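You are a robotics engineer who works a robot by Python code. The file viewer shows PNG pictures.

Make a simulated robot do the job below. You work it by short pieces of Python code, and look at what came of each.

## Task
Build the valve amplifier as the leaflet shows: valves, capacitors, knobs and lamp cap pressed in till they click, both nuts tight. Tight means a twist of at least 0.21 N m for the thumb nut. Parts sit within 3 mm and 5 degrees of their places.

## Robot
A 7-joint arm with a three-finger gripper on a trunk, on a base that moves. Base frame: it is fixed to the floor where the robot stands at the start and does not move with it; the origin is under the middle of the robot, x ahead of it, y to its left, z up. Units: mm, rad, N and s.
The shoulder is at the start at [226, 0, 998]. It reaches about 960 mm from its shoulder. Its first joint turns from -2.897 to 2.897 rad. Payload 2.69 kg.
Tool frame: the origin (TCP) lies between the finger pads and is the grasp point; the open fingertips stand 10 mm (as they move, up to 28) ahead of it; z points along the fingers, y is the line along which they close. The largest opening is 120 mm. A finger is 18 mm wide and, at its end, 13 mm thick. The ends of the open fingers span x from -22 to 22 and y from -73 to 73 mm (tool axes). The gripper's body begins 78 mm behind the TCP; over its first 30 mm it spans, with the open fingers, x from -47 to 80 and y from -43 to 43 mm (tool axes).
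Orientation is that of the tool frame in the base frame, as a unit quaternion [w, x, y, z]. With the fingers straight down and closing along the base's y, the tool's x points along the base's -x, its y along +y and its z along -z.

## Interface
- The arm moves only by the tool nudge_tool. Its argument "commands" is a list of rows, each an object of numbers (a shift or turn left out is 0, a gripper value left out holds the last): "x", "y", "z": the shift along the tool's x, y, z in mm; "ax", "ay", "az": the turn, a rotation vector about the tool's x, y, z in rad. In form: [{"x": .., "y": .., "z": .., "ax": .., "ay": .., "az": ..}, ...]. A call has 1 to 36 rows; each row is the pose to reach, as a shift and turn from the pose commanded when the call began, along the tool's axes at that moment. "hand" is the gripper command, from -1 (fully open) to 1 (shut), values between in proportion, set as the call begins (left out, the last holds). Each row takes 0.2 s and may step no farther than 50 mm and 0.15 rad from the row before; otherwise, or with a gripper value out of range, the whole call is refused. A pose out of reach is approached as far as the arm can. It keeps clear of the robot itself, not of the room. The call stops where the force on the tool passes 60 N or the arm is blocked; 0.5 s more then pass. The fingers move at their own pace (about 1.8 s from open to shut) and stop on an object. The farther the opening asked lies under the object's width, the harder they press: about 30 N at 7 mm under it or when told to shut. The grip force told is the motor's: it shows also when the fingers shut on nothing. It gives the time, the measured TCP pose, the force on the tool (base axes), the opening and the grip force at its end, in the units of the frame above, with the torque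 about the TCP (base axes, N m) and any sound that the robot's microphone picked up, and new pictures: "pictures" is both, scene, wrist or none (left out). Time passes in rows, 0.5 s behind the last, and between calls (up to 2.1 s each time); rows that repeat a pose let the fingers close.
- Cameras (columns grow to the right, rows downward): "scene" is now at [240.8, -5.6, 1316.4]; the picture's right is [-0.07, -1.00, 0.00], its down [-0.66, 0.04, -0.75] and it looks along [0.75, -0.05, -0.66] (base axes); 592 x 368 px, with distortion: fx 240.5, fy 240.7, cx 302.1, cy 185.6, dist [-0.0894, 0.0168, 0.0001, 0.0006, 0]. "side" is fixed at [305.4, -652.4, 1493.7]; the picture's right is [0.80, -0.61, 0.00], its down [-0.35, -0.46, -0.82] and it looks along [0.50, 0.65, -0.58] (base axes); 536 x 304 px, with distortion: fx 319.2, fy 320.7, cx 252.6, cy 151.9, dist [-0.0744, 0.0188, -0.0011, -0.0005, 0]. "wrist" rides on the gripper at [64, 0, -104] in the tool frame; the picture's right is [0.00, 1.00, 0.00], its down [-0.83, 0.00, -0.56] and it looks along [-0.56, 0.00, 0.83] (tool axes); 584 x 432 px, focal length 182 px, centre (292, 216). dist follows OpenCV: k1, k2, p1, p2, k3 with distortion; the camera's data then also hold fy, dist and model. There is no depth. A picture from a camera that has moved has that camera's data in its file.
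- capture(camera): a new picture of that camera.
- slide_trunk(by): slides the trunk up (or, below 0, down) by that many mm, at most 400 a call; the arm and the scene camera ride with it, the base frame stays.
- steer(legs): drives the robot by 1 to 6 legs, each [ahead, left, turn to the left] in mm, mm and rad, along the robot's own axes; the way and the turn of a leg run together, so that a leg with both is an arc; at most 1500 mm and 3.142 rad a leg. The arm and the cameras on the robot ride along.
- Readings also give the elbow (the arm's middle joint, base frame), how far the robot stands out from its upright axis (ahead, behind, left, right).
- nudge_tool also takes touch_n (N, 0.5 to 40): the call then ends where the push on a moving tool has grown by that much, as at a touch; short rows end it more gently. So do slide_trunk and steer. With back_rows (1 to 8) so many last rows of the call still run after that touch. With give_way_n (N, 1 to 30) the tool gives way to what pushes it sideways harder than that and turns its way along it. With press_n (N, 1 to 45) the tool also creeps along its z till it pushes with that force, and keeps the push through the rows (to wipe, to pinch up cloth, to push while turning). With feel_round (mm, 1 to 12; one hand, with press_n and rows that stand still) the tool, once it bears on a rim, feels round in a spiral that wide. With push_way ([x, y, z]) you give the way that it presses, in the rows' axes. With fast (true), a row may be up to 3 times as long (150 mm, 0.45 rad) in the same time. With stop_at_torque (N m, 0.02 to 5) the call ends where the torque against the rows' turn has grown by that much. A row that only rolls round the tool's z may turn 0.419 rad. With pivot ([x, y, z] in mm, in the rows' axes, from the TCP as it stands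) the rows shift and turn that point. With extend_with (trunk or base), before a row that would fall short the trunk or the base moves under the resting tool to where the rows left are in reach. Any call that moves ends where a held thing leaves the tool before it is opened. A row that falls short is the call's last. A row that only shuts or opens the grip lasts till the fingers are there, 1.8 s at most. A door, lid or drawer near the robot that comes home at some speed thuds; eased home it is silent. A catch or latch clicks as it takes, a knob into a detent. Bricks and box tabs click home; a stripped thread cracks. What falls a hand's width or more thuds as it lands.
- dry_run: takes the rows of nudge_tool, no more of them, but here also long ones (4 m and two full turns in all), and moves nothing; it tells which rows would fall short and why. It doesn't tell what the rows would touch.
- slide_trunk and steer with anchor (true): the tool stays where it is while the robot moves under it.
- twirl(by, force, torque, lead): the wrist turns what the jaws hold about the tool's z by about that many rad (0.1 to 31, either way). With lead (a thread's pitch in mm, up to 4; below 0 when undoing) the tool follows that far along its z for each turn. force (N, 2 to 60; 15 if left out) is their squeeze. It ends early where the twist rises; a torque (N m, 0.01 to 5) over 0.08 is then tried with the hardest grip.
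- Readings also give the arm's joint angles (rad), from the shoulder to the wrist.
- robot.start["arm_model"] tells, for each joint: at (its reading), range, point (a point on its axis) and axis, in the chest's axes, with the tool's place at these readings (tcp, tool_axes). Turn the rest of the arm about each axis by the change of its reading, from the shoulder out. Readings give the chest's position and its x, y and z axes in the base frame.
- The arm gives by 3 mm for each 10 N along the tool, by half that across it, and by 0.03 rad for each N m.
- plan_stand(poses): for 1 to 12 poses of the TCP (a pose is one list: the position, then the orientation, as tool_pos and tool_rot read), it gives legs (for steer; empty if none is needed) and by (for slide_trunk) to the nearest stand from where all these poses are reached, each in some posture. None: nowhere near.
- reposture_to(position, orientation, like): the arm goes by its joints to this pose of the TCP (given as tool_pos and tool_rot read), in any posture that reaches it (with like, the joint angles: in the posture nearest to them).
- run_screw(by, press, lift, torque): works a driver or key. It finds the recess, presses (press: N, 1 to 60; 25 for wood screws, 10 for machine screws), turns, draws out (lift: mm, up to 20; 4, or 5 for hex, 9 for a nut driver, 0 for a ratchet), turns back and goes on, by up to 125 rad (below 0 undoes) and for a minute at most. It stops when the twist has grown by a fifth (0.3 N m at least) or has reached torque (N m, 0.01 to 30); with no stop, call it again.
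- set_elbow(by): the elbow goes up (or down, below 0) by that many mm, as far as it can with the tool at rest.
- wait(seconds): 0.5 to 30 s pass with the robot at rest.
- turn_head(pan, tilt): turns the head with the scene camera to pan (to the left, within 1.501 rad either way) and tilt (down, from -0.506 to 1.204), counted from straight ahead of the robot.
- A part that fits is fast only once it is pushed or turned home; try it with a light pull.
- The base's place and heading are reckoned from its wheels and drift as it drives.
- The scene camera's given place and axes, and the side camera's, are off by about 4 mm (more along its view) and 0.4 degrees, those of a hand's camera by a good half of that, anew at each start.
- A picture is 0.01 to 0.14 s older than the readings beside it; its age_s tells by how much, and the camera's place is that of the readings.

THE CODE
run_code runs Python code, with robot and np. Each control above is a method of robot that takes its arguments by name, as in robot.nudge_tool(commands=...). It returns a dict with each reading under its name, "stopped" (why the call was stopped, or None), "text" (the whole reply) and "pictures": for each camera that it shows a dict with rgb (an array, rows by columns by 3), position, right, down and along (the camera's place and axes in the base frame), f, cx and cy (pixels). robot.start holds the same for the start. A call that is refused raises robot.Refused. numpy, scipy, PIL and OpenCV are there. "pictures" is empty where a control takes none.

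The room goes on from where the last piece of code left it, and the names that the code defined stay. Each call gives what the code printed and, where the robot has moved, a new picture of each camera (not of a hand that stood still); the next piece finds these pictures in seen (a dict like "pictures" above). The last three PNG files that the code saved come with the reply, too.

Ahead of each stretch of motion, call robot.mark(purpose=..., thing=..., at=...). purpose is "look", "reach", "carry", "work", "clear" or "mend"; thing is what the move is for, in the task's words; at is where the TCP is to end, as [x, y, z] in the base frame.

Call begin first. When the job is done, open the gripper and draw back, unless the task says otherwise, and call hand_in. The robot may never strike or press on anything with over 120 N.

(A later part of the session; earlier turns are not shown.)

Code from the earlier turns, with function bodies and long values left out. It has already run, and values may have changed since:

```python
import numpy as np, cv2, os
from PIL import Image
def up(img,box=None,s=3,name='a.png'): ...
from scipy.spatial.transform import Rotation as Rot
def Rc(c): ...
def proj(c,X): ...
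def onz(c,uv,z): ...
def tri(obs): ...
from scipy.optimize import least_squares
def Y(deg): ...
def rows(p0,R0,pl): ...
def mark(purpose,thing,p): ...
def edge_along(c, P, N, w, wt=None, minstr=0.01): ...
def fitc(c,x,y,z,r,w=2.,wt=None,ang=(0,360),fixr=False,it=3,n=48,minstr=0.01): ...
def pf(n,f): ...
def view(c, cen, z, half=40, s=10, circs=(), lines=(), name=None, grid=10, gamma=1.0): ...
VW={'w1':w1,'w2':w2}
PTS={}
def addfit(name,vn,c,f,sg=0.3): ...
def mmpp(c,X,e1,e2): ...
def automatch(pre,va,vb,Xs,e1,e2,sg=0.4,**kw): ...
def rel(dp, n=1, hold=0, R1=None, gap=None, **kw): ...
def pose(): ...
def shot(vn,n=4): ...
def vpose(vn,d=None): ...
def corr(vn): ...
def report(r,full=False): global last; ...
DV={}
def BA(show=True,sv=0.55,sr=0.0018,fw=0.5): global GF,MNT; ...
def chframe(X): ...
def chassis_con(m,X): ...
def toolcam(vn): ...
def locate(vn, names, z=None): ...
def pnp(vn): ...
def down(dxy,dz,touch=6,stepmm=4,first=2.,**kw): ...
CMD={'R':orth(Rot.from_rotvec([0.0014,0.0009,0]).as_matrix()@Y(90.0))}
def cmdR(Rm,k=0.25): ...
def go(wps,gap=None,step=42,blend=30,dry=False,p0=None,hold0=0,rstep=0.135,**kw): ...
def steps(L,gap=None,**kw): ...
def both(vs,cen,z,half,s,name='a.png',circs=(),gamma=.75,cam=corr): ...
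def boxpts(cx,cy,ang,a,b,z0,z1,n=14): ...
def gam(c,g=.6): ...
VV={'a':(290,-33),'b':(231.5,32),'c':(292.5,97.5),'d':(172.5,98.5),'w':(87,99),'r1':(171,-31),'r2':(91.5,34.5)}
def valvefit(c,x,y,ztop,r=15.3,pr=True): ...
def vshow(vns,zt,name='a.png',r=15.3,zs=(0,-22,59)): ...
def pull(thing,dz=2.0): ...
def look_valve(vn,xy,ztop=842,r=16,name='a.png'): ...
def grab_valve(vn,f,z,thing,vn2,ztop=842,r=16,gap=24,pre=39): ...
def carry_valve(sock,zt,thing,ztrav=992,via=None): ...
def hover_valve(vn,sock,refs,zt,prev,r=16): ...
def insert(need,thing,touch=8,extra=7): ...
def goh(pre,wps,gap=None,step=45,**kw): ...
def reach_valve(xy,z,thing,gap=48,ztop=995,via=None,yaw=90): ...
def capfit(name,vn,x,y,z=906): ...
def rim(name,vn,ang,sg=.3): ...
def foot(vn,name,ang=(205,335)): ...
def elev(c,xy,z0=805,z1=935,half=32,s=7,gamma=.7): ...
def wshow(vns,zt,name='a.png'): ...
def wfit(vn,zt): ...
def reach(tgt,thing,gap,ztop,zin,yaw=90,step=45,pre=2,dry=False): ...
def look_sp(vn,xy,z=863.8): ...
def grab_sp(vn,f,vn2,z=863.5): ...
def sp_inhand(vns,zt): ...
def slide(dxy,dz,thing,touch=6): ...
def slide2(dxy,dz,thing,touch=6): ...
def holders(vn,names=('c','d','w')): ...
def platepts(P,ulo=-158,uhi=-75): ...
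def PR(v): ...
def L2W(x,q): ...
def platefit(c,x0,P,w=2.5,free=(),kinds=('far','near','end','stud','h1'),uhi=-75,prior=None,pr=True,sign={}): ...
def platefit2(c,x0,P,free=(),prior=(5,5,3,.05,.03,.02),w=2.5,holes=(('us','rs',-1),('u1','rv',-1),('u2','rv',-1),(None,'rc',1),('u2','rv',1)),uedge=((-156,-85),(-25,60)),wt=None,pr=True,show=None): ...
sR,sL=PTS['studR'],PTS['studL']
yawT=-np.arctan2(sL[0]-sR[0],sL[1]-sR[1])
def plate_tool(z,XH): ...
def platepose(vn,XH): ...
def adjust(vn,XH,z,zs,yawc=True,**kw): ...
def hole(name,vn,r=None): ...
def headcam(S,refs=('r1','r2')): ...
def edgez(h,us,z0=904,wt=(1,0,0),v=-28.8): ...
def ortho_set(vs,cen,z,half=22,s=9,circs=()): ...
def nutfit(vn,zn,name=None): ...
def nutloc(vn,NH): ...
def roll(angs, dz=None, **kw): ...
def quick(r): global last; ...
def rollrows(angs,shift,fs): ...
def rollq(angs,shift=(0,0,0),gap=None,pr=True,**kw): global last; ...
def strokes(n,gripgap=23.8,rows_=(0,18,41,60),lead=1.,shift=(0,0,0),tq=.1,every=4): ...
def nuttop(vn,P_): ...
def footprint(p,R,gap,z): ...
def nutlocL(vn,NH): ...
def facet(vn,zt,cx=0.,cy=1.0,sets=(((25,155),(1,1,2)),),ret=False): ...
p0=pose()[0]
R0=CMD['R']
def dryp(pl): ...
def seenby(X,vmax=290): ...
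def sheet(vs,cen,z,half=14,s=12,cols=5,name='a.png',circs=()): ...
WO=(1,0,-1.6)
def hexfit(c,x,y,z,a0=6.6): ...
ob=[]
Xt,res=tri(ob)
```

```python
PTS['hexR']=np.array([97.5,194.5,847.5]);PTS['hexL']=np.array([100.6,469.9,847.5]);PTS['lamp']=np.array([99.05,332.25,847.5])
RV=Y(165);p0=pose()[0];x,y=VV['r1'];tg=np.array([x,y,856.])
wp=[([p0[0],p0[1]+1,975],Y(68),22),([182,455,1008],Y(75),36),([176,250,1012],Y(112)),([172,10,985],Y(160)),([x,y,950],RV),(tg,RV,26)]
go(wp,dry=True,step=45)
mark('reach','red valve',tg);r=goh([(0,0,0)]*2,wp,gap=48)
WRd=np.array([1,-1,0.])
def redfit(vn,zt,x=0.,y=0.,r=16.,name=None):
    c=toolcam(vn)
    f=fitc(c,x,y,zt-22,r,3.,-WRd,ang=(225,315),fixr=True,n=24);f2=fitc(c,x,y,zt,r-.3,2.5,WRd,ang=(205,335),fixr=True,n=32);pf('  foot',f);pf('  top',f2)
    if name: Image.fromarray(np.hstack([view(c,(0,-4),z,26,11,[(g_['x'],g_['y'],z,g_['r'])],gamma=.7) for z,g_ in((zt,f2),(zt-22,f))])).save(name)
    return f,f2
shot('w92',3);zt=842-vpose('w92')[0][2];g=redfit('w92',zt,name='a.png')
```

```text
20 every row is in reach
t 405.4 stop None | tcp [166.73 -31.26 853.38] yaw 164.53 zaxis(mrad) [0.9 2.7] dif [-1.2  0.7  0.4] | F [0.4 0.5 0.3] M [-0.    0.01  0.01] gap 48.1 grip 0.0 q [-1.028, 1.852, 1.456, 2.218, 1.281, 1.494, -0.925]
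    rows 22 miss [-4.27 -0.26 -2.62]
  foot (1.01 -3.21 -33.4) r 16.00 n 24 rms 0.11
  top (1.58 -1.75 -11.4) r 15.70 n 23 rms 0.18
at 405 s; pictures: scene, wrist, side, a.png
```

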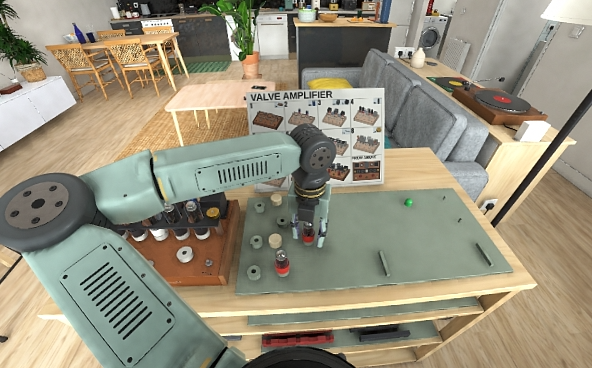

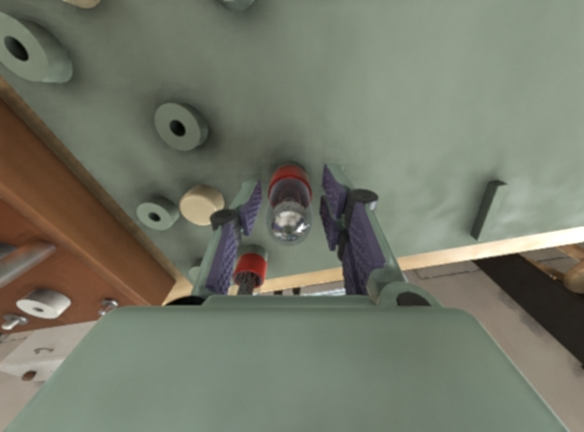

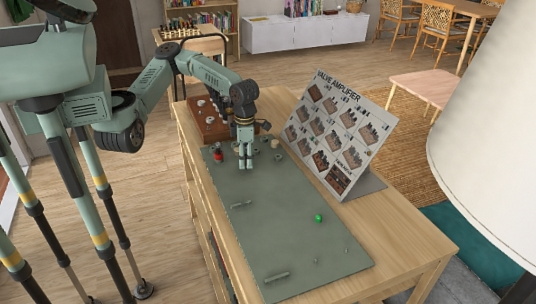

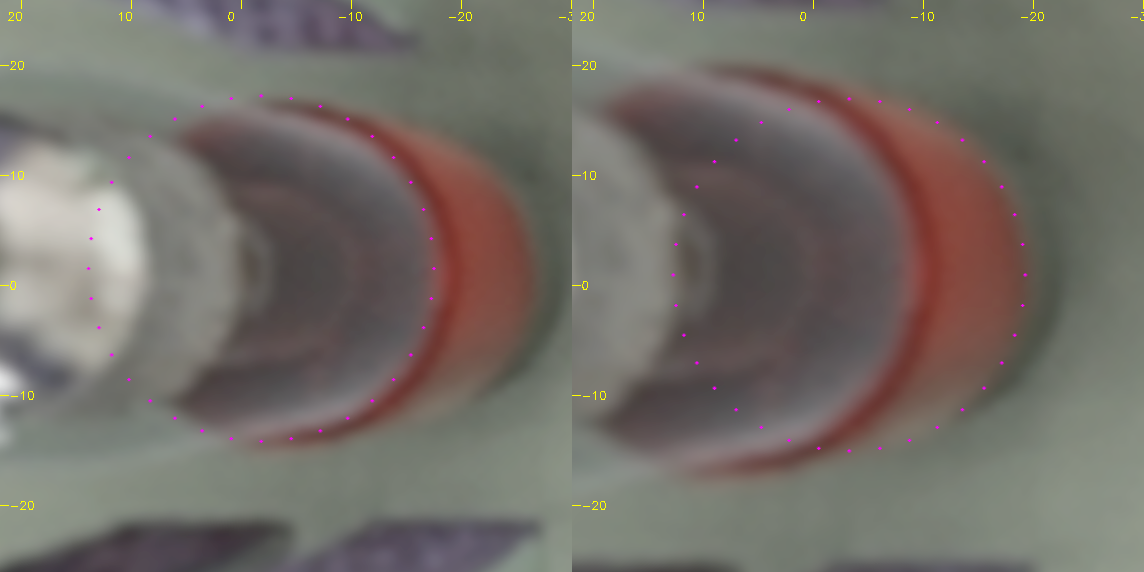

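```python
def t2w(R,v): return R@Y(90).T@np.array(v,float)
p,R=vpose('w92');d=t2w(R,[1.0,-3.0,0]);d[2]=1.2;mark('reach','red valve',p+d)
r=steps([d*.6,d*.9],gap=39)
shot('w93',2);zt=842-vpose('w93')[0][2];g=redfit('w93',zt,name='a.png')
if np.hypot(g[0]['x'],g[0]['y'])<1.6:
    r=steps([(0,0,0)]*2,gap=23)
    shot('w94',3);zt=842-vpose('w94')[0][2];print('zt',zt);g=redfit('w94',zt,name='a.png')
```

```text
t 406.1 stop None | tcp [169.63 -30.94 854.45] yaw 164.59 zaxis(mrad) [2.3 1.3] dif [ 0.3 -1.2  0.1] | F [ 0.3 -1.2 -0.7] M [ 0.   -0.01 -0.02] gap 39.0 grip 0.0 q [-1.026, 1.852, 1.456, 2.206, 1.281, 1.496, -0.916]
    moved [2.9  0.32 1.07]
  foot (-0.87 0.24 -34.5) r 16.00 n 24 rms 0.13
  top (-0.10 1.43 -12.5) r 15.70 n 28 rms 0.38
t 407.3 stop None | tcp [169.81 -32.17 854.39] yaw 164.61 zaxis(mrad) [2.3 0.6] dif [ 0.7  0.9 -1. ] | F [ 0.5 -0.1 -0.3] M [-0.01  0.01  0.01] gap 31.6 grip 29.4 q [-1.023, 1.852, 1.456, 2.206, 1.281, 1.496, -0.918]
    mean force: [-0.12, 0.05, -0.02]
    moved [ 0.18 -1.23 -0.06]
zt -12.38899348990708
  foot (-0.24 0.43 -34.4) r 16.00 n 24 rms 0.10
  top (0.61 1.45 -12.4) r 15.70 n 26 rms 0.21
at 407 s; pictures: scene, wrist, side, a.png
```

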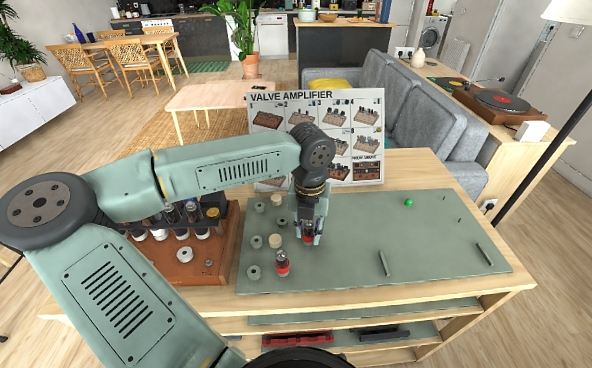

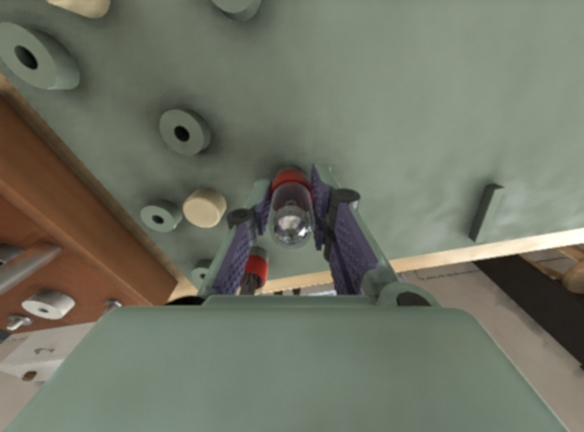

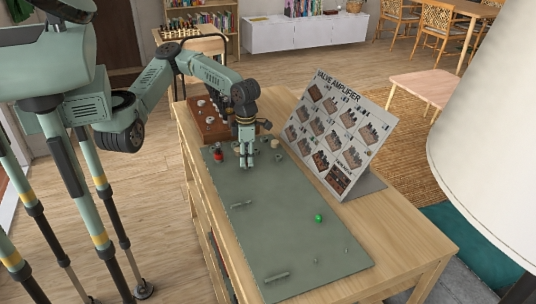

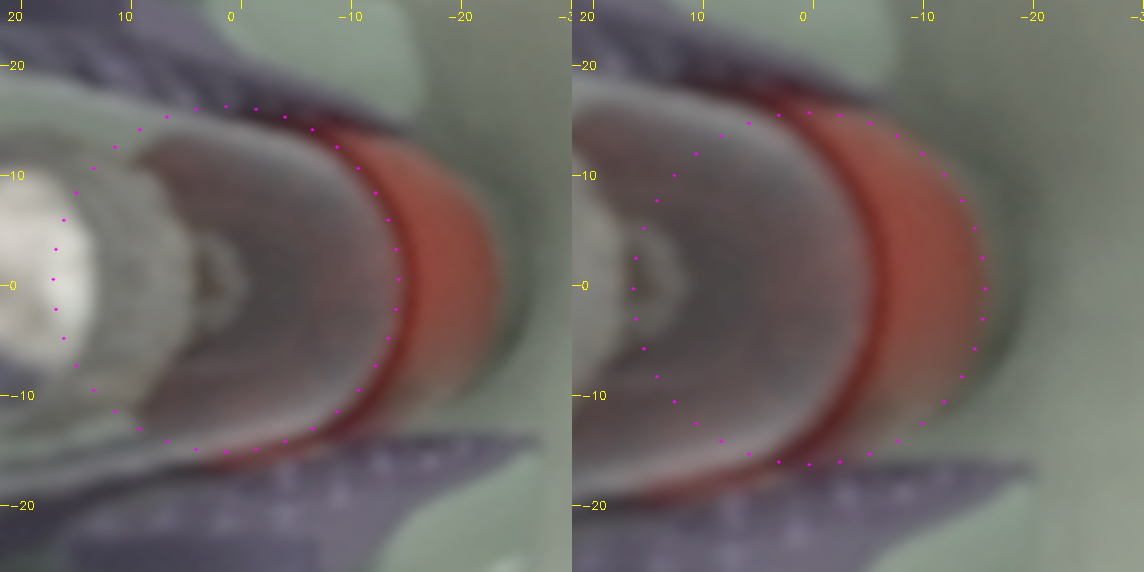

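```python
def carry_red(sock,zt,g):
    P_=PTS[sock];p0=pose()[0];o=t2w(RV,[g[0]['x'],g[0]['y'],zt-22]);tg=P_+[0,0,18]-o
    wp=[(p0+[0,0,25],RV,15),(p0+[0,0,75],RV,34),([(p0[0]+110)/2,p0[1]+45,962],RV),([110,tg[1]-60,962],RV),([tg[0]-3,tg[1],940],RV,30),(tg,RV,20)]
    go(wp,dry=True,step=45);mark('carry','red valve',tg);return go(wp,step=45)
r=carry_red('r1',zt,g)
c=shot('w95',4);g=redfit('w95',zt,name='a.png');up(c['rgb'],(130,60,450,330),3,'b.png')
P_=PTS['r1'];view(c,P_[:2],P_[2],32,12,[(*P_,16.9),(*P_,4.3)],name='c.png',gamma=.8);
```

```text
17 every row is in reach
t 411.1 stop None | tcp [124.23 412.17 912.27] yaw 164.62 zaxis(mrad) [1.2 2.8] dif [-0.8  0.3  0.3] | F [-0.2  0.3 -0.7] M [ 0.03  0.04 -0.01] gap 31.6 grip 29.0 q [-1.735, 1.768, 1.382, 1.662, 1.358, 1.733, 0.305]
    rows 17 miss [1.89 0.17 2.23]
  foot (-0.26 0.58 -34.4) r 16.00 n 24 rms 0.10
  top (0.17 1.74 -12.4) r 15.70 n 28 rms 0.27
at 411 s; pictures: scene, wrist, side, a.png, b.png, c.png
```

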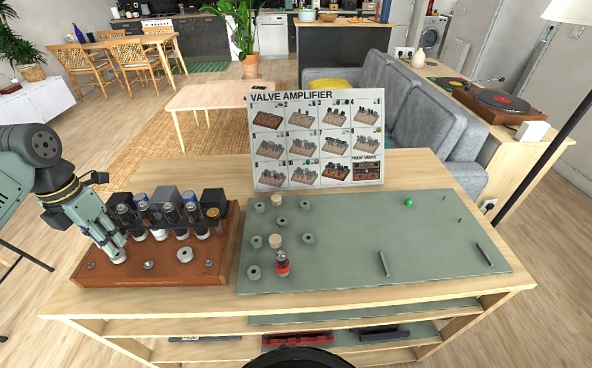

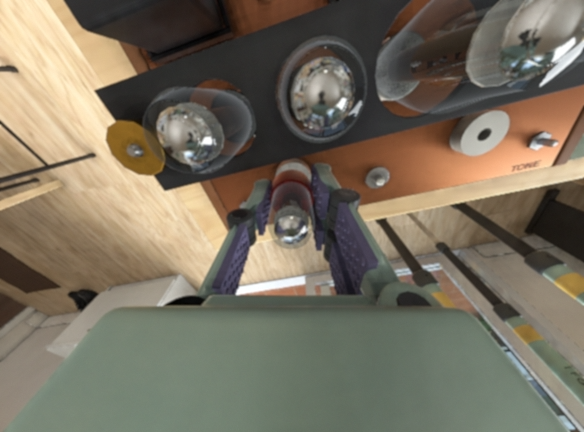

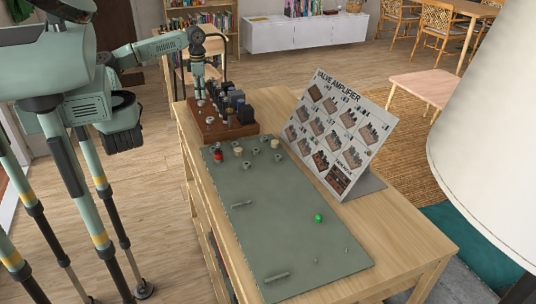

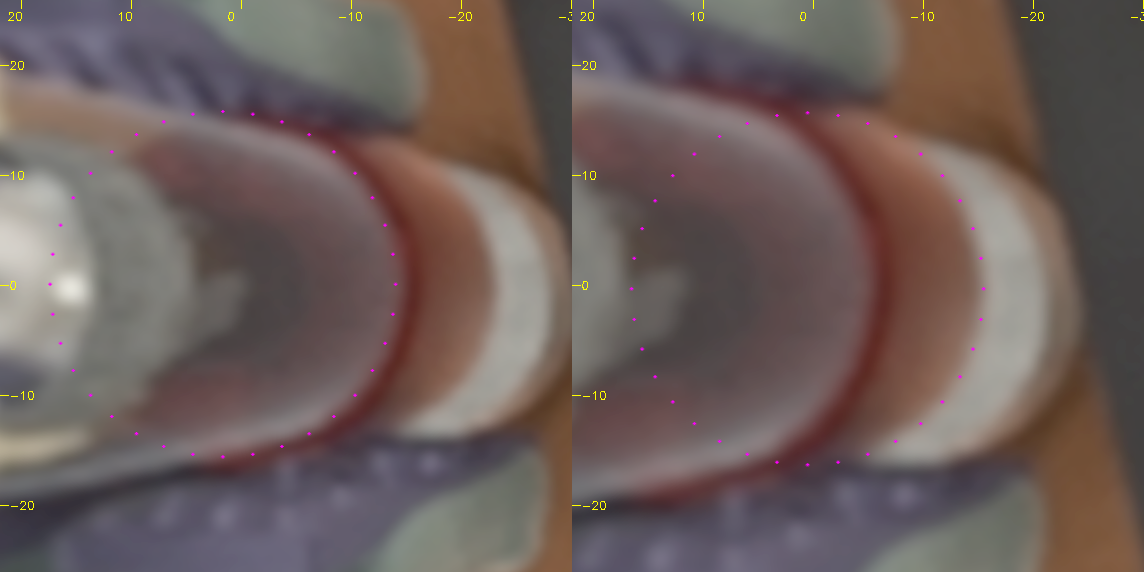

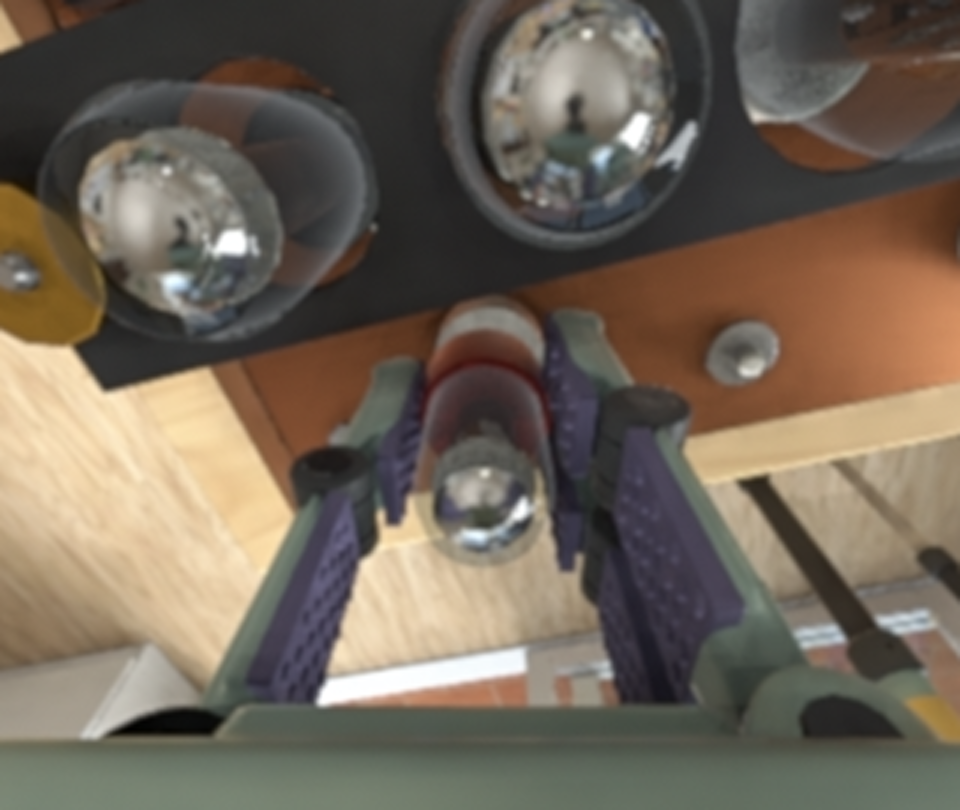

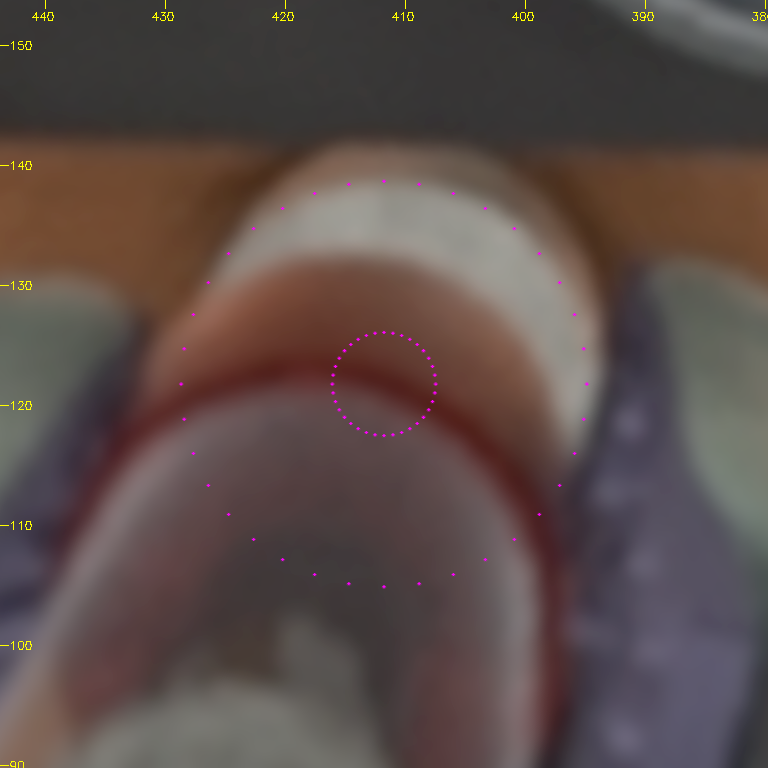

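```python
def lampfit(vn):
    c=corr(vn);P_=PTS['lamp'];f=fitc(c,*P_,11.2,3,WO,n=40);f=fitc(c,f['x'],f['y'],P_[2],f['r'],1.5,WO,n=40);addfit('lamp',vn,c,f,.15)
def hexobs(vn,n):
    c=corr(vn);f=hexfit(c,*PTS[n],a0=7.3)
    if f['rms']<.3 and f['n']>=22: addfit(n,vn,c,f,.2)
    else: pf('rej '+n,f)
lampfit('w95');pnp('w95');locate('w95',['r2']);rim('r1','w95',(-70,40),.25);p,R=pnp('w95')
ft=p+t2w(R,[-.25,.4,zt-22]);need=PTS['r1']-ft;print(ft,need)
c=corr('w95');view(c,(130,390),857.65,(150,55),5,[(*PTS['r1'],16.9),(*PTS['r2'],4.3),(*PTS['lamp'],11.2),(*sL,3)],name='c.png',gamma=.8);
```

```text
lamp@w95 (98.64 331.89 847.5) r 11.16 n 36 rms 0.21
w95 ['lamp'] tcp [124.48 412.41 912.05] yaw 164.62 zaxis(mrad) [1.3 3. ] dv [ 0.3  0.2 -0.2] res px 0.01
w95 ['r2', 'lamp'] tcp [124.36 412.33 911.83] yaw 164.62 zaxis(mrad) [1.3 3.2] dv [ 0.1  0.2 -0.4] res px 0.01
r1@w95 (121.77 411.53 857.6) r 17.25 n 38 rms 0.11
w95 ['r2', 'r1', 'lamp'] tcp [124.49 412.48 912.03] yaw 164.60 zaxis(mrad) [1.2 3.3] dv [ 0.3  0.3 -0.2] res px 0.18
[124.08 412.46 877.64] [ -2.22  -0.59 -19.99]
at 411 s; pictures: c.png
```

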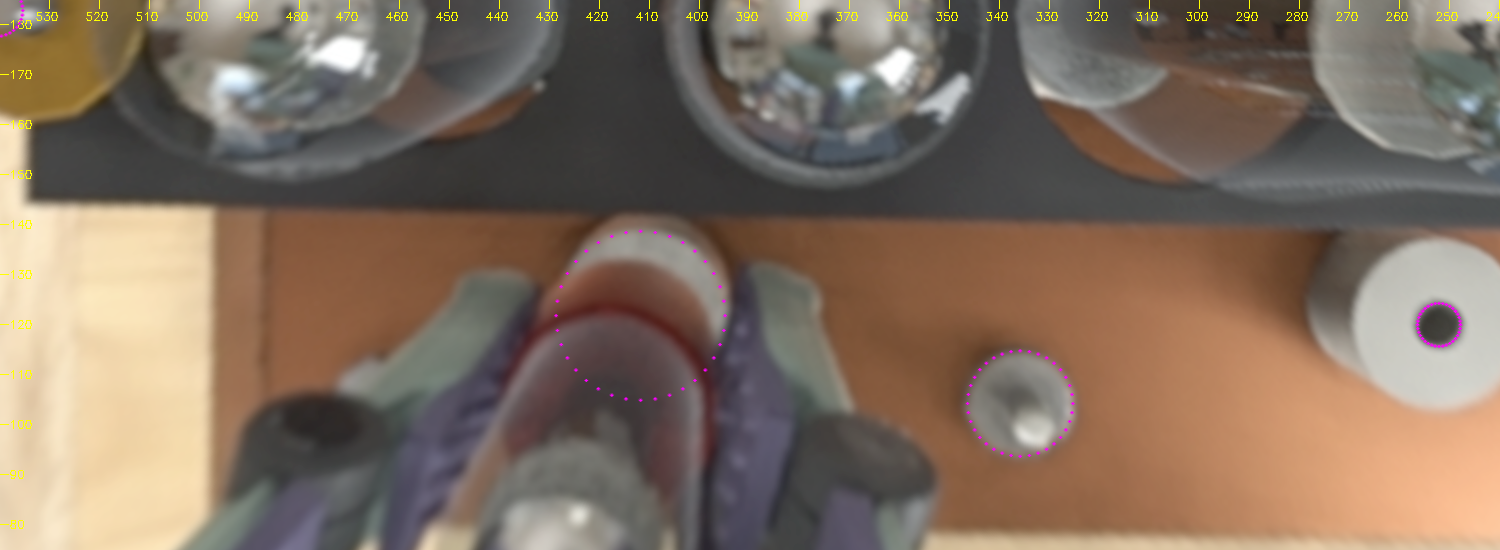

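```python
ok=insert(np.array([-2.0,-.5,need[2]]),'red valve');print(ok)
if ok: print('pull',pull('red valve',1.8))
shot('w96',3);lampfit('w96');pnp('w96');p,R=locate('w96',['r2']);g=redfit('w96',zt,name='a.png');print('need',PTS['r1']-p-t2w(R,[-.25,.4,zt-22]))
```

```text
t 413.6 stop stopped in row 9: the force on the tool changed by as much as was asked; the commanded pose now lies on the row's line, as far along as the tool got | tcp [120.98 412.52 891.63] yaw 164.57 zaxis(mrad) [0.9 1.4] dif [-1.7  0.8 -1.1] | F [-0.3  0.1  1.5] M [ 0.   -0.01 -0.02] gap 31.6 grip 29.2 q [-1.747, 1.742, 1.407, 1.689, 1.381, 1.707, 0.298]
    heard: snap
    stopped in row 9: the force on the tool changed by as much as was asked; the commanded pose now lies on the row's line, as far along as the tool got
    moved [ -3.25   0.35 -20.64]
True
t 414.2 stop None | tcp [121.01 412.54 891.61] yaw 164.58 zaxis(mrad) [0.3 1.3] dif [-1.8  0.7 -1. ] | F [-2.6 -1.  -2.1] M [0.04 0.   0.  ] gap 31.6 grip 28.6 q [-1.747, 1.742, 1.408, 1.689, 1.381, 1.709, 0.298]
    mean force: [-2.93, 0.62, -1.92]
    moved [ 0.03  0.02 -0.01]
pull -1.92
lamp@w96 (98.39 333.14 847.5) r 11.14 n 33 rms 0.17
w96 ['lamp'] tcp [121.62 411.7  891.62] yaw 164.60 zaxis(mrad) [0.5 1.1] dv [ 0.6 -0.8  0. ] res px 0.02
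w96 ['r2', 'lamp'] tcp [121.7  411.77 891.78] yaw 164.64 zaxis(mrad) [0.3 1.3] dv [ 0.7 -0.8  0.2] res px 0.04
  foot (0.07 0.28 -34.4) r 16.00 n 24 rms 0.15
  top (0.60 1.22 -12.4) r 15.70 n 24 rms 0.25
need [0.6  0.19 0.26]
at 414 s; pictures: scene, wrist, side, a.png
```

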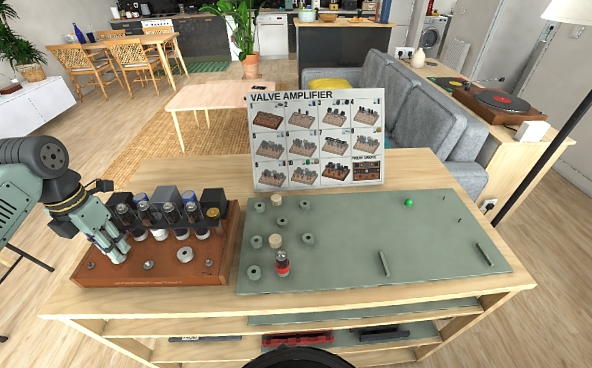

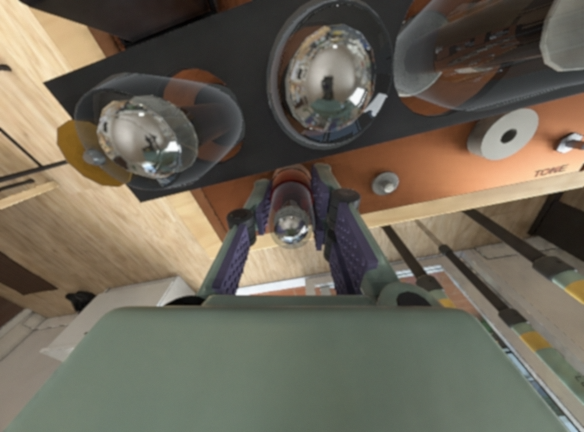

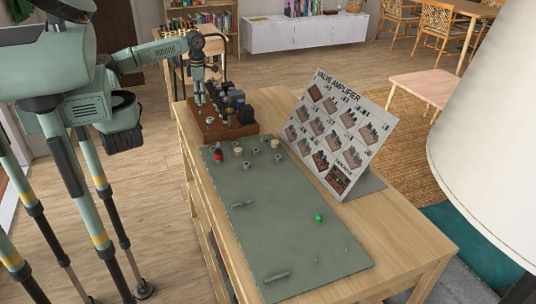

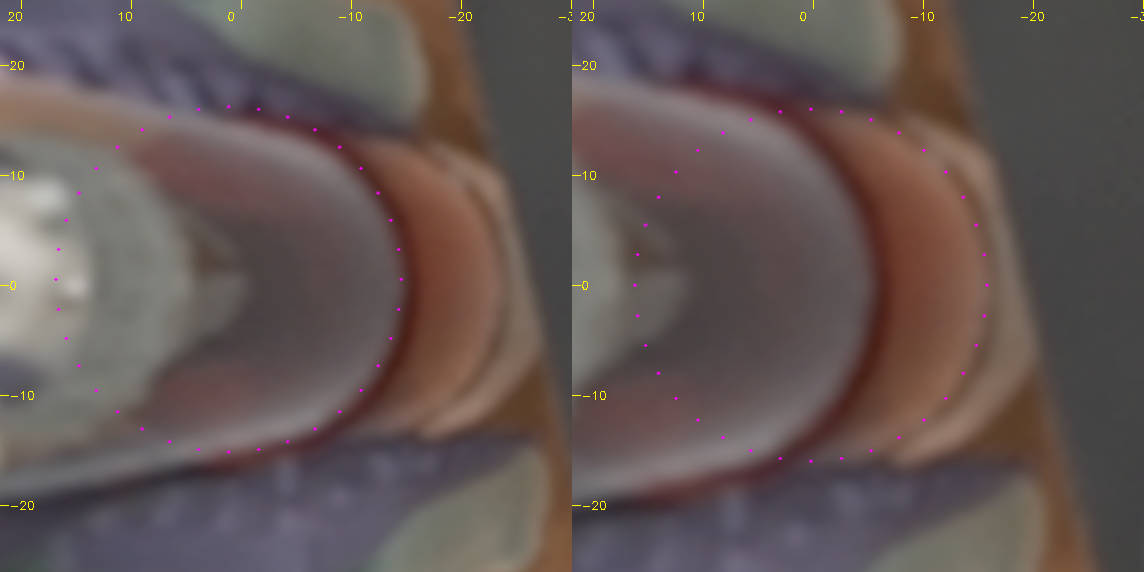

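```python
p0=pose()[0];x,y=VV['r2'];tg=np.array([x,y,855.5])
wp=[([p0[0],p0[1],925],RV,22),([p0[0]-1,p0[1],966],RV,32),([114,375,984],RV),([94,70,975],RV),([x,y,940],RV),(tg,RV,26)]
mark('reach','red valve',tg);r=goh([(0,0,0)]*2,wp,gap=48)
shot('w97',3);zt=842-vpose('w97')[0][2];g=redfit('w97',zt,name='a.png')
```

```text
t 418.4 stop None | tcp [ 91.01  33.36 853.78] yaw 165.10 zaxis(mrad) [1.1 2. ] dif [-0.7  1.6 -0.6] | F [-0.1 -0.2  0.4] M [-0.02 -0.01  0.02] gap 48.1 grip 0.1 q [-1.349, 1.834, 1.356, 2.454, 1.243, 1.501, -0.86]
    rows 19 miss [-0.49 -1.14 -1.72]
  foot (0.48 0.74 -33.8) r 16.00 n 24 rms 0.10
  top (1.37 2.02 -11.8) r 15.70 n 26 rms 0.38
at 418 s; pictures: scene, wrist, side, a.png
```

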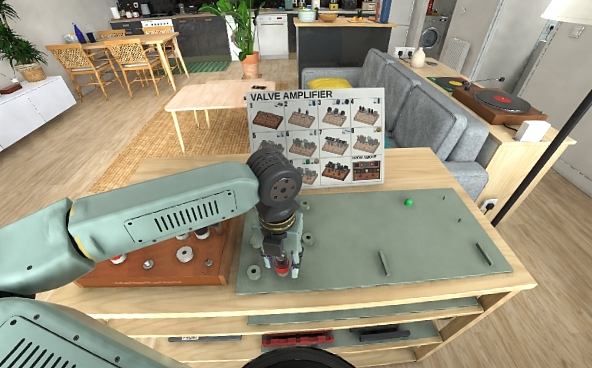

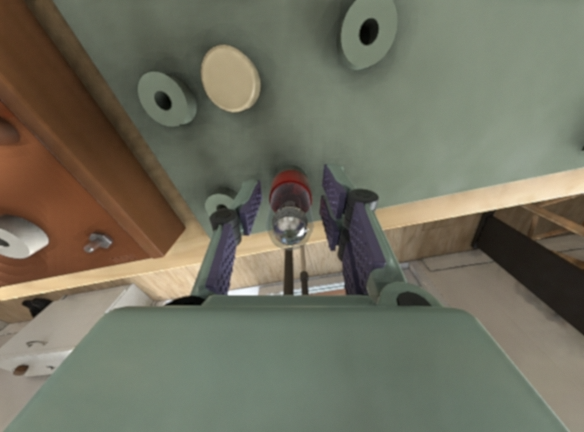

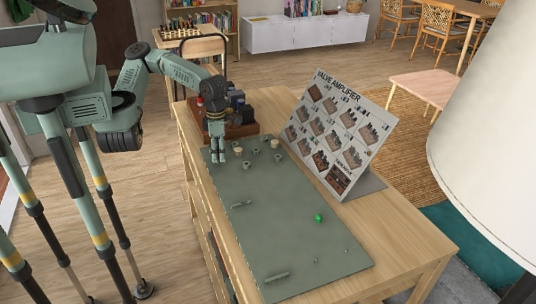

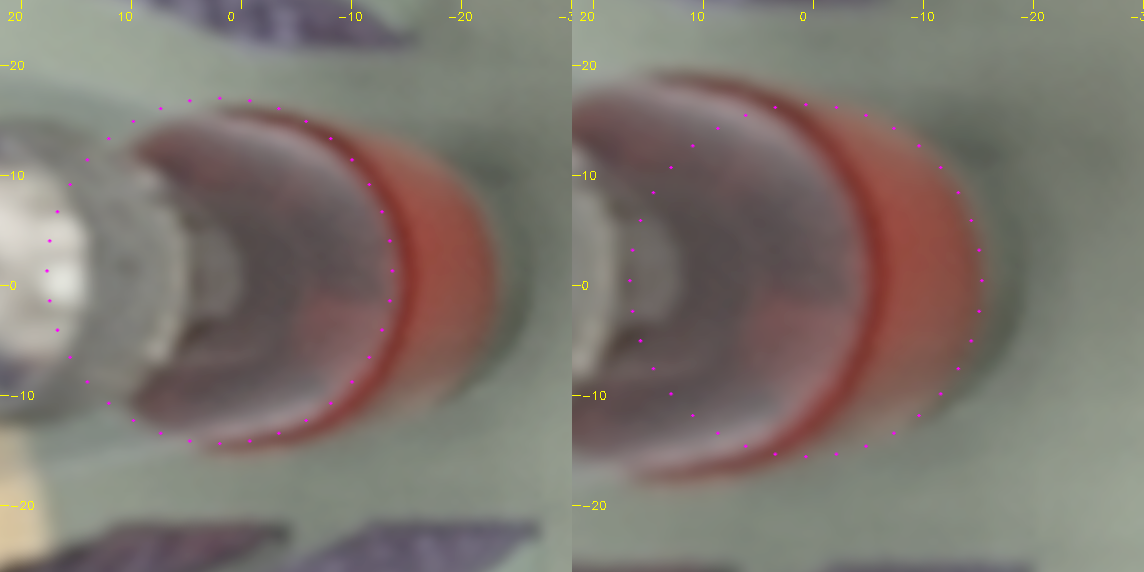

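```python
mark('reach','red valve',pose()[0]);r=steps([(0,0,0)]*2,gap=23)
shot('w98',3);zt=842-vpose('w98')[0][2];print('zt',zt);g=redfit('w98',zt)
assert 30<r['finger_gap']<33
P_=PTS['r2'];p0=pose()[0];o=t2w(RV,[g[0]['x'],g[0]['y'],zt-22]);tg=P_+[0,0,18]-o
wp=[(p0+[0,0,25],RV,15),(p0+[0,0,62],RV,34),([98,p0[1]+50,942],RV),([110,tg[1]-45,945],RV),([tg[0]-3,tg[1],932],RV,30),(tg,RV,18)]
go(wp,dry=True,step=45);mark('carry','red valve',tg);r=go(wp,step=45)
c=shot('w99',4);g=redfit('w99',zt,name='a.png');up(c['rgb'],(130,60,450,330),3,'b.png')
hexobs('w99','hexR');pnp('w99');rim('r2','w99',(-70,40),.25);p,R=pnp('w99')
view(corr('w99'),P_[:2],P_[2],32,12,[(*P_,16.9),(*P_,4.3)],name='c.png',gamma=.8)
ft=p+t2w(R,[g[0]['x'],g[0]['y']-.15,zt-22]);need=P_-ft;print(ft,need)
```

```text
t 419.8 stop None | tcp [ 91.33  33.2  853.95] yaw 165.10 zaxis(mrad) [1.4 1.7] dif [-0.9  1.6 -0.5] | F [ 0.8 -0.5 -0.8] M [-0.03  0.01  0.  ] gap 31.6 grip 28.8 q [-1.349, 1.834, 1.356, 2.452, 1.243, 1.501, -0.86]
    mean force: [-0.15, -0.11, 0.03]
    moved [ 0.32 -0.16  0.18]
zt -11.95374990208279
  foot (-0.21 1.15 -34.0) r 16.00 n 24 rms 0.08
  top (0.22 2.22 -12.0) r 15.70 n 25 rms 0.18
11 every row is in reach
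t 422.5 stop None | tcp [121.3  250.87 911.77] yaw 165.09 zaxis(mrad) [1.9 1.6] dif [-0.4  1.  -1.1] | F [-0.1 -0.8 -0.4] M [-0.01  0.02  0.02] gap 31.6 grip 29.5 q [-1.712, 1.805, 1.312, 2.072, 1.243, 1.676, -0.148]
    rows 11 miss [ 0.09 -1.22  2.17]
  foot (-0.11 1.32 -34.0) r 16.00 n 24 rms 0.08
  top (0.13 2.34 -12.0) r 15.70 n 28 rms 0.29
hexR@w99 (96.89 194.05 847.5) r 7.60 n 30 rms 0.29
w99 ['hexR'] tcp [121.7  251.21 911.48] yaw 165.09 zaxis(mrad) [2.1 1.8] dv [ 0.4  0.3 -0.3] res px 0.03
r2@w99 (120.49 252.12 857.6) r 17.25 n 38 rms 0.14
w99 ['r2', 'hexR'] tcp [121.47 251.22 911.5 ] yaw 165.14 zaxis(mrad) [2.3 2.1] dv [ 0.2  0.3 -0.3] res px 0.23
[120.4  251.49 877.55] [ -0.36   0.71 -19.9 ]
at 422 s; pictures: scene, wrist, side, a.png, b.png, c.png
```

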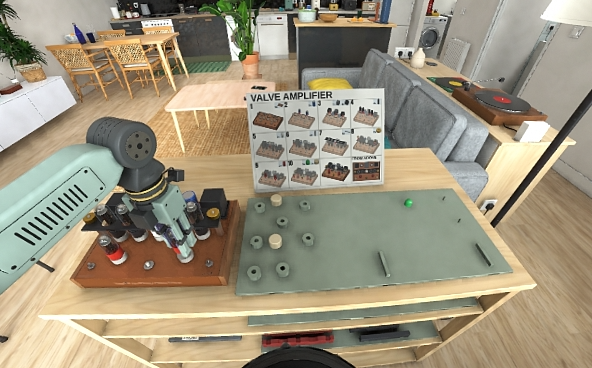

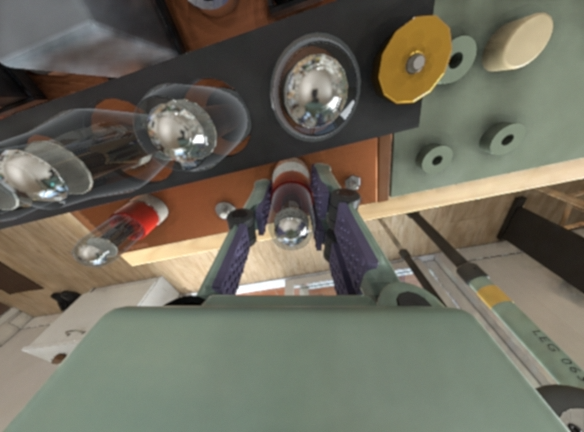

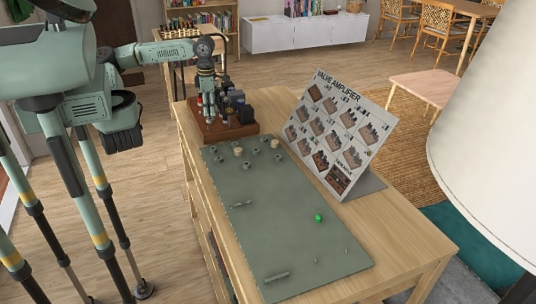

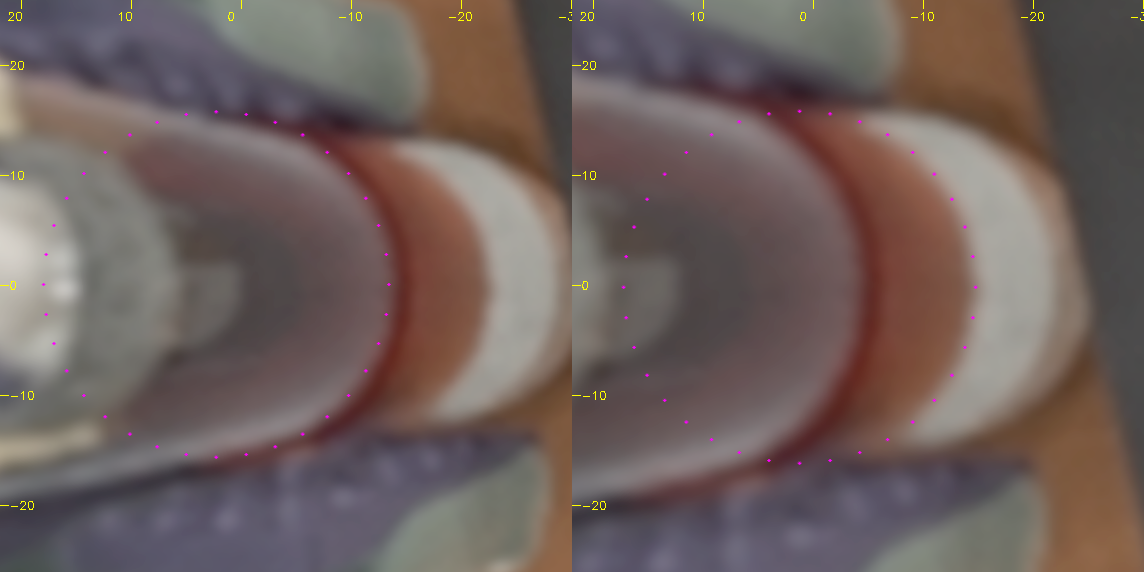

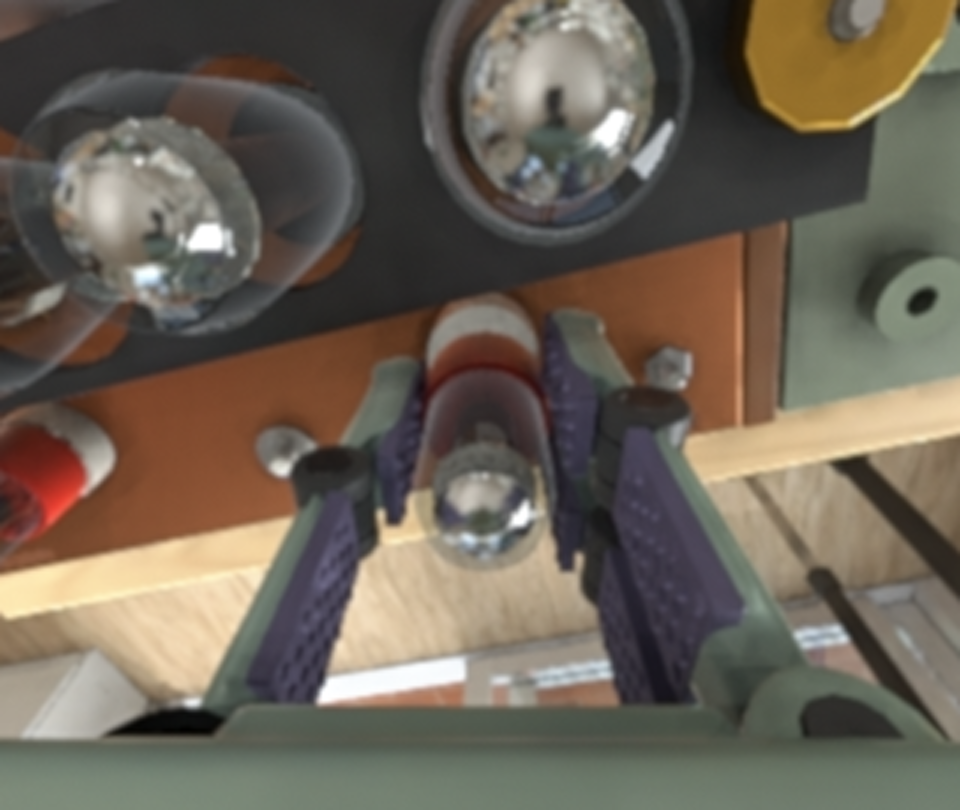

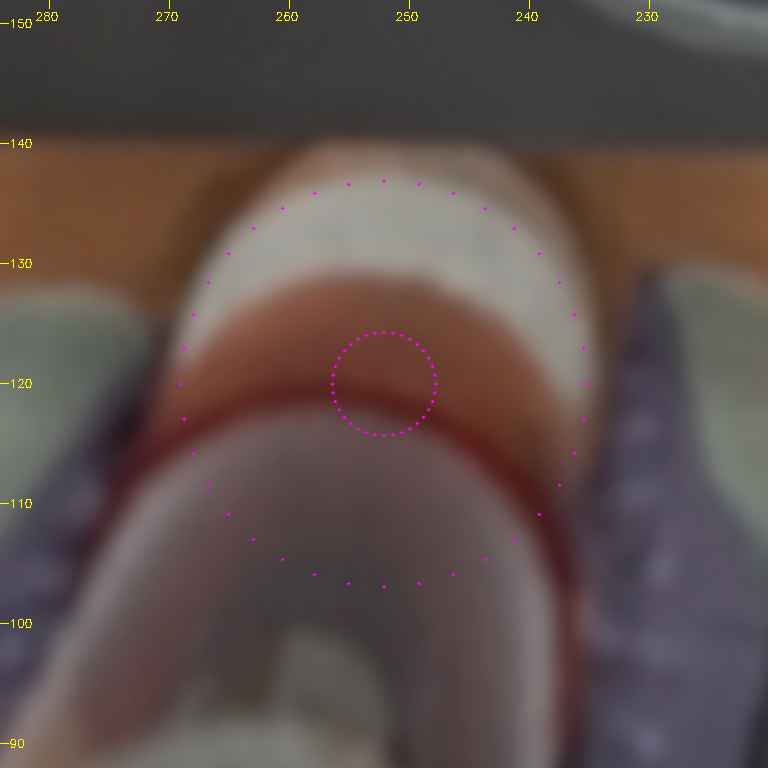

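```python
ok=insert(np.array([-.1,.5,need[2]]),'red valve');print(ok)
if ok: print('pull',pull('red valve',2.0))
shot('w100',3);hexobs('w100','hexR');holders('w100',('w',));p,R=pnp('w100');g=redfit('w100',zt,name='a.png');print('need',PTS['r2']-p-t2w(R,[g[0]['x'],g[0]['y'],zt-22]))
LC=np.array([275,-339,820.])
print(seenby(LC)[:12]);print(seenby([167,50,828])[:12]);print(seenby([310,48,828])[:12])
```

```text
t 424.9 stop stopped in row 9: the force on the tool changed by as much as was asked; the commanded pose now lies on the row's line, as far along as the tool got | tcp [120.54 251.96 891.46] yaw 165.09 zaxis(mrad) [-1.1 -0.5] dif [-0.7 -0.1 -1.1] | F [-3.8 -3.1  1. ] M [-0.07  0.07  0.05] gap 31.6 grip 29.7 q [-1.714, 1.782, 1.353, 2.087, 1.278, 1.653, -0.148]
    heard: snap
    stopped in row 9: the force on the tool changed by as much as was asked; the commanded pose now lies on the row's line, as far along as the tool got
    moved [ -0.75   1.09 -20.31]
True
t 425.5 stop None | tcp [120.54 251.96 891.46] yaw 165.09 zaxis(mrad) [-1.2 -0.4] dif [-0.7 -0.1 -1.1] | F [-3.1 -2.4 -3.8] M [-0.04  0.02  0.  ] gap 31.6 grip 29.4 q [-1.714, 1.782, 1.353, 2.087, 1.278, 1.653, -0.148]
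    mean force: [-3.51, -1.18, -4.4]
    moved [-0.    0.01  0.  ]
pull -4.4
rej hexR (96.40 194.67 847.5) r 8.13 n 21 rms 0.10
hw@w100 (86.81 98.11 820.0) r 4.88 n 24 rms 0.11
w100 ['hw'] tcp [120.45 252.58 891.04] yaw 165.08 zaxis(mrad) [-1.1  0.3] dv [-0.1  0.6 -0.4] res px 0.02
  foot (0.50 0.63 -34.0) r 16.00 n 23 rms 0.14
  top (0.15 2.14 -12.0) r 15.70 n 30 rms 0.31
need [ 0.1  -1.04  0.56]
[('w10', 152, True), ('w11', 152, False), ('w71', 161, False), ('w70', 176, False), ('w60', 238, False), ('w51', 240, False), ('w50', 244, False), ('w82', 248, False), ('w81', 252, False), ('w63', 277, False)]
[('w41', 133, False), ('w42', 134, False), ('w97', 136, False), ('w98', 136, False), ('w92', 175, False), ('w93', 177, False), ('w94', 178, False), ('w38', 181, False), ('w37', 183, False), ('w46', 193, False), ('w47', 193, False), ('w45', 194, False)]
[('w37', 134, False), ('w38', 134, False), ('w34', 172, False), ('w33', 179, False), ('w41', 191, False), ('w42', 191, False), ('w78', 268, True), ('w15', 273, False), ('w16', 273, False), ('w79', 273, True), ('w75', 275, True), ('w74', 276, True)]
at 426 s; pictures: scene, wrist, side, a.png
```

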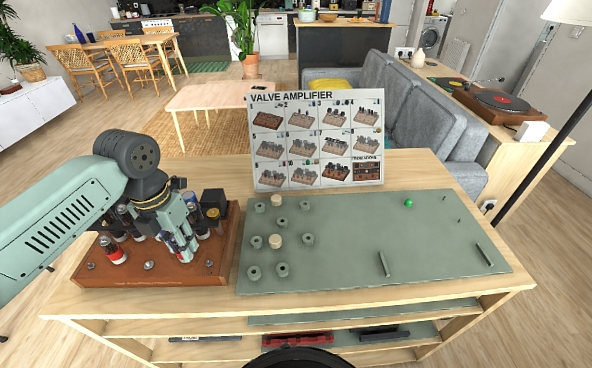

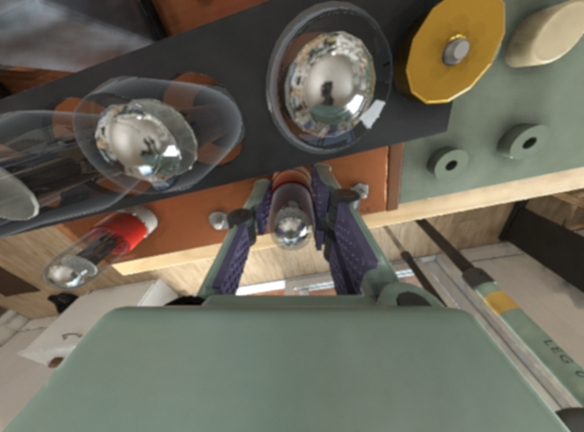

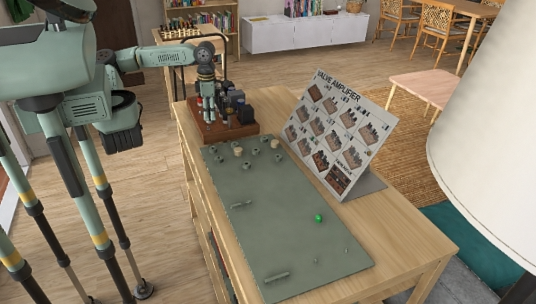

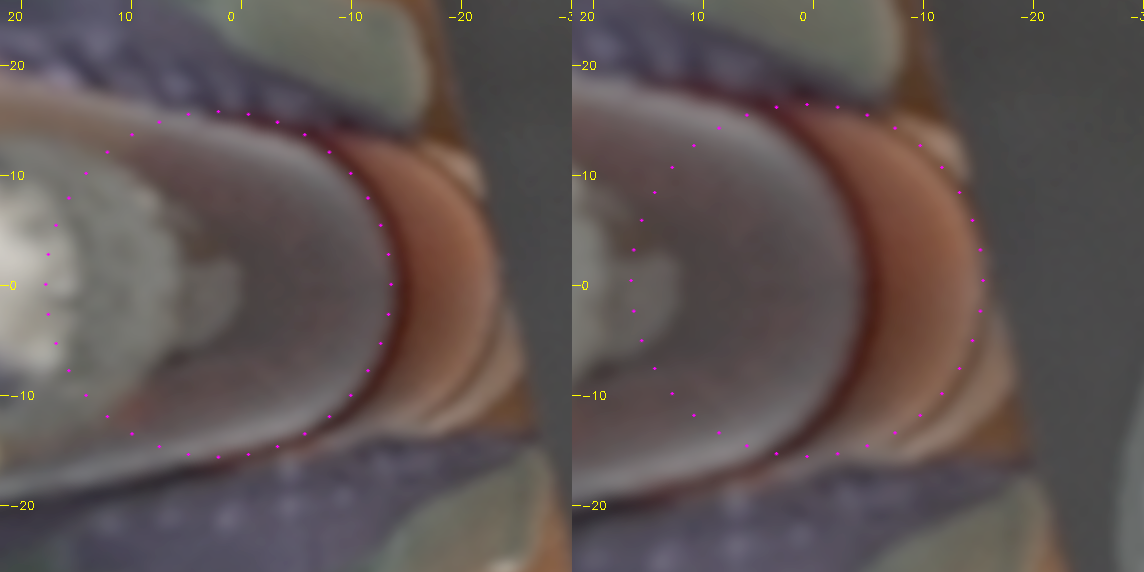

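```python
def elevs(vs,xy,z0,z1,half=22,s=7):
    return np.hstack([elev(corr(v),xy,z0,z1,half,s,gamma=.9) for v in vs])
Image.fromarray(np.vstack([elevs(['w10','w71','w70','w60','w50','w82'],(275,-339),790,850,20,7)])).save('a.png')
sheet(['w41','w97','w92','w38','w72','w37','w34','w78','w15','w74'][:5],(167,50),829,24,7,name='b.png')
sheet(['w37','w34','w41','w78','w15'],(310,48),829,24,7,name='c.png')
```

```text
at 426 s; pictures: a.png, b.png, c.png
```

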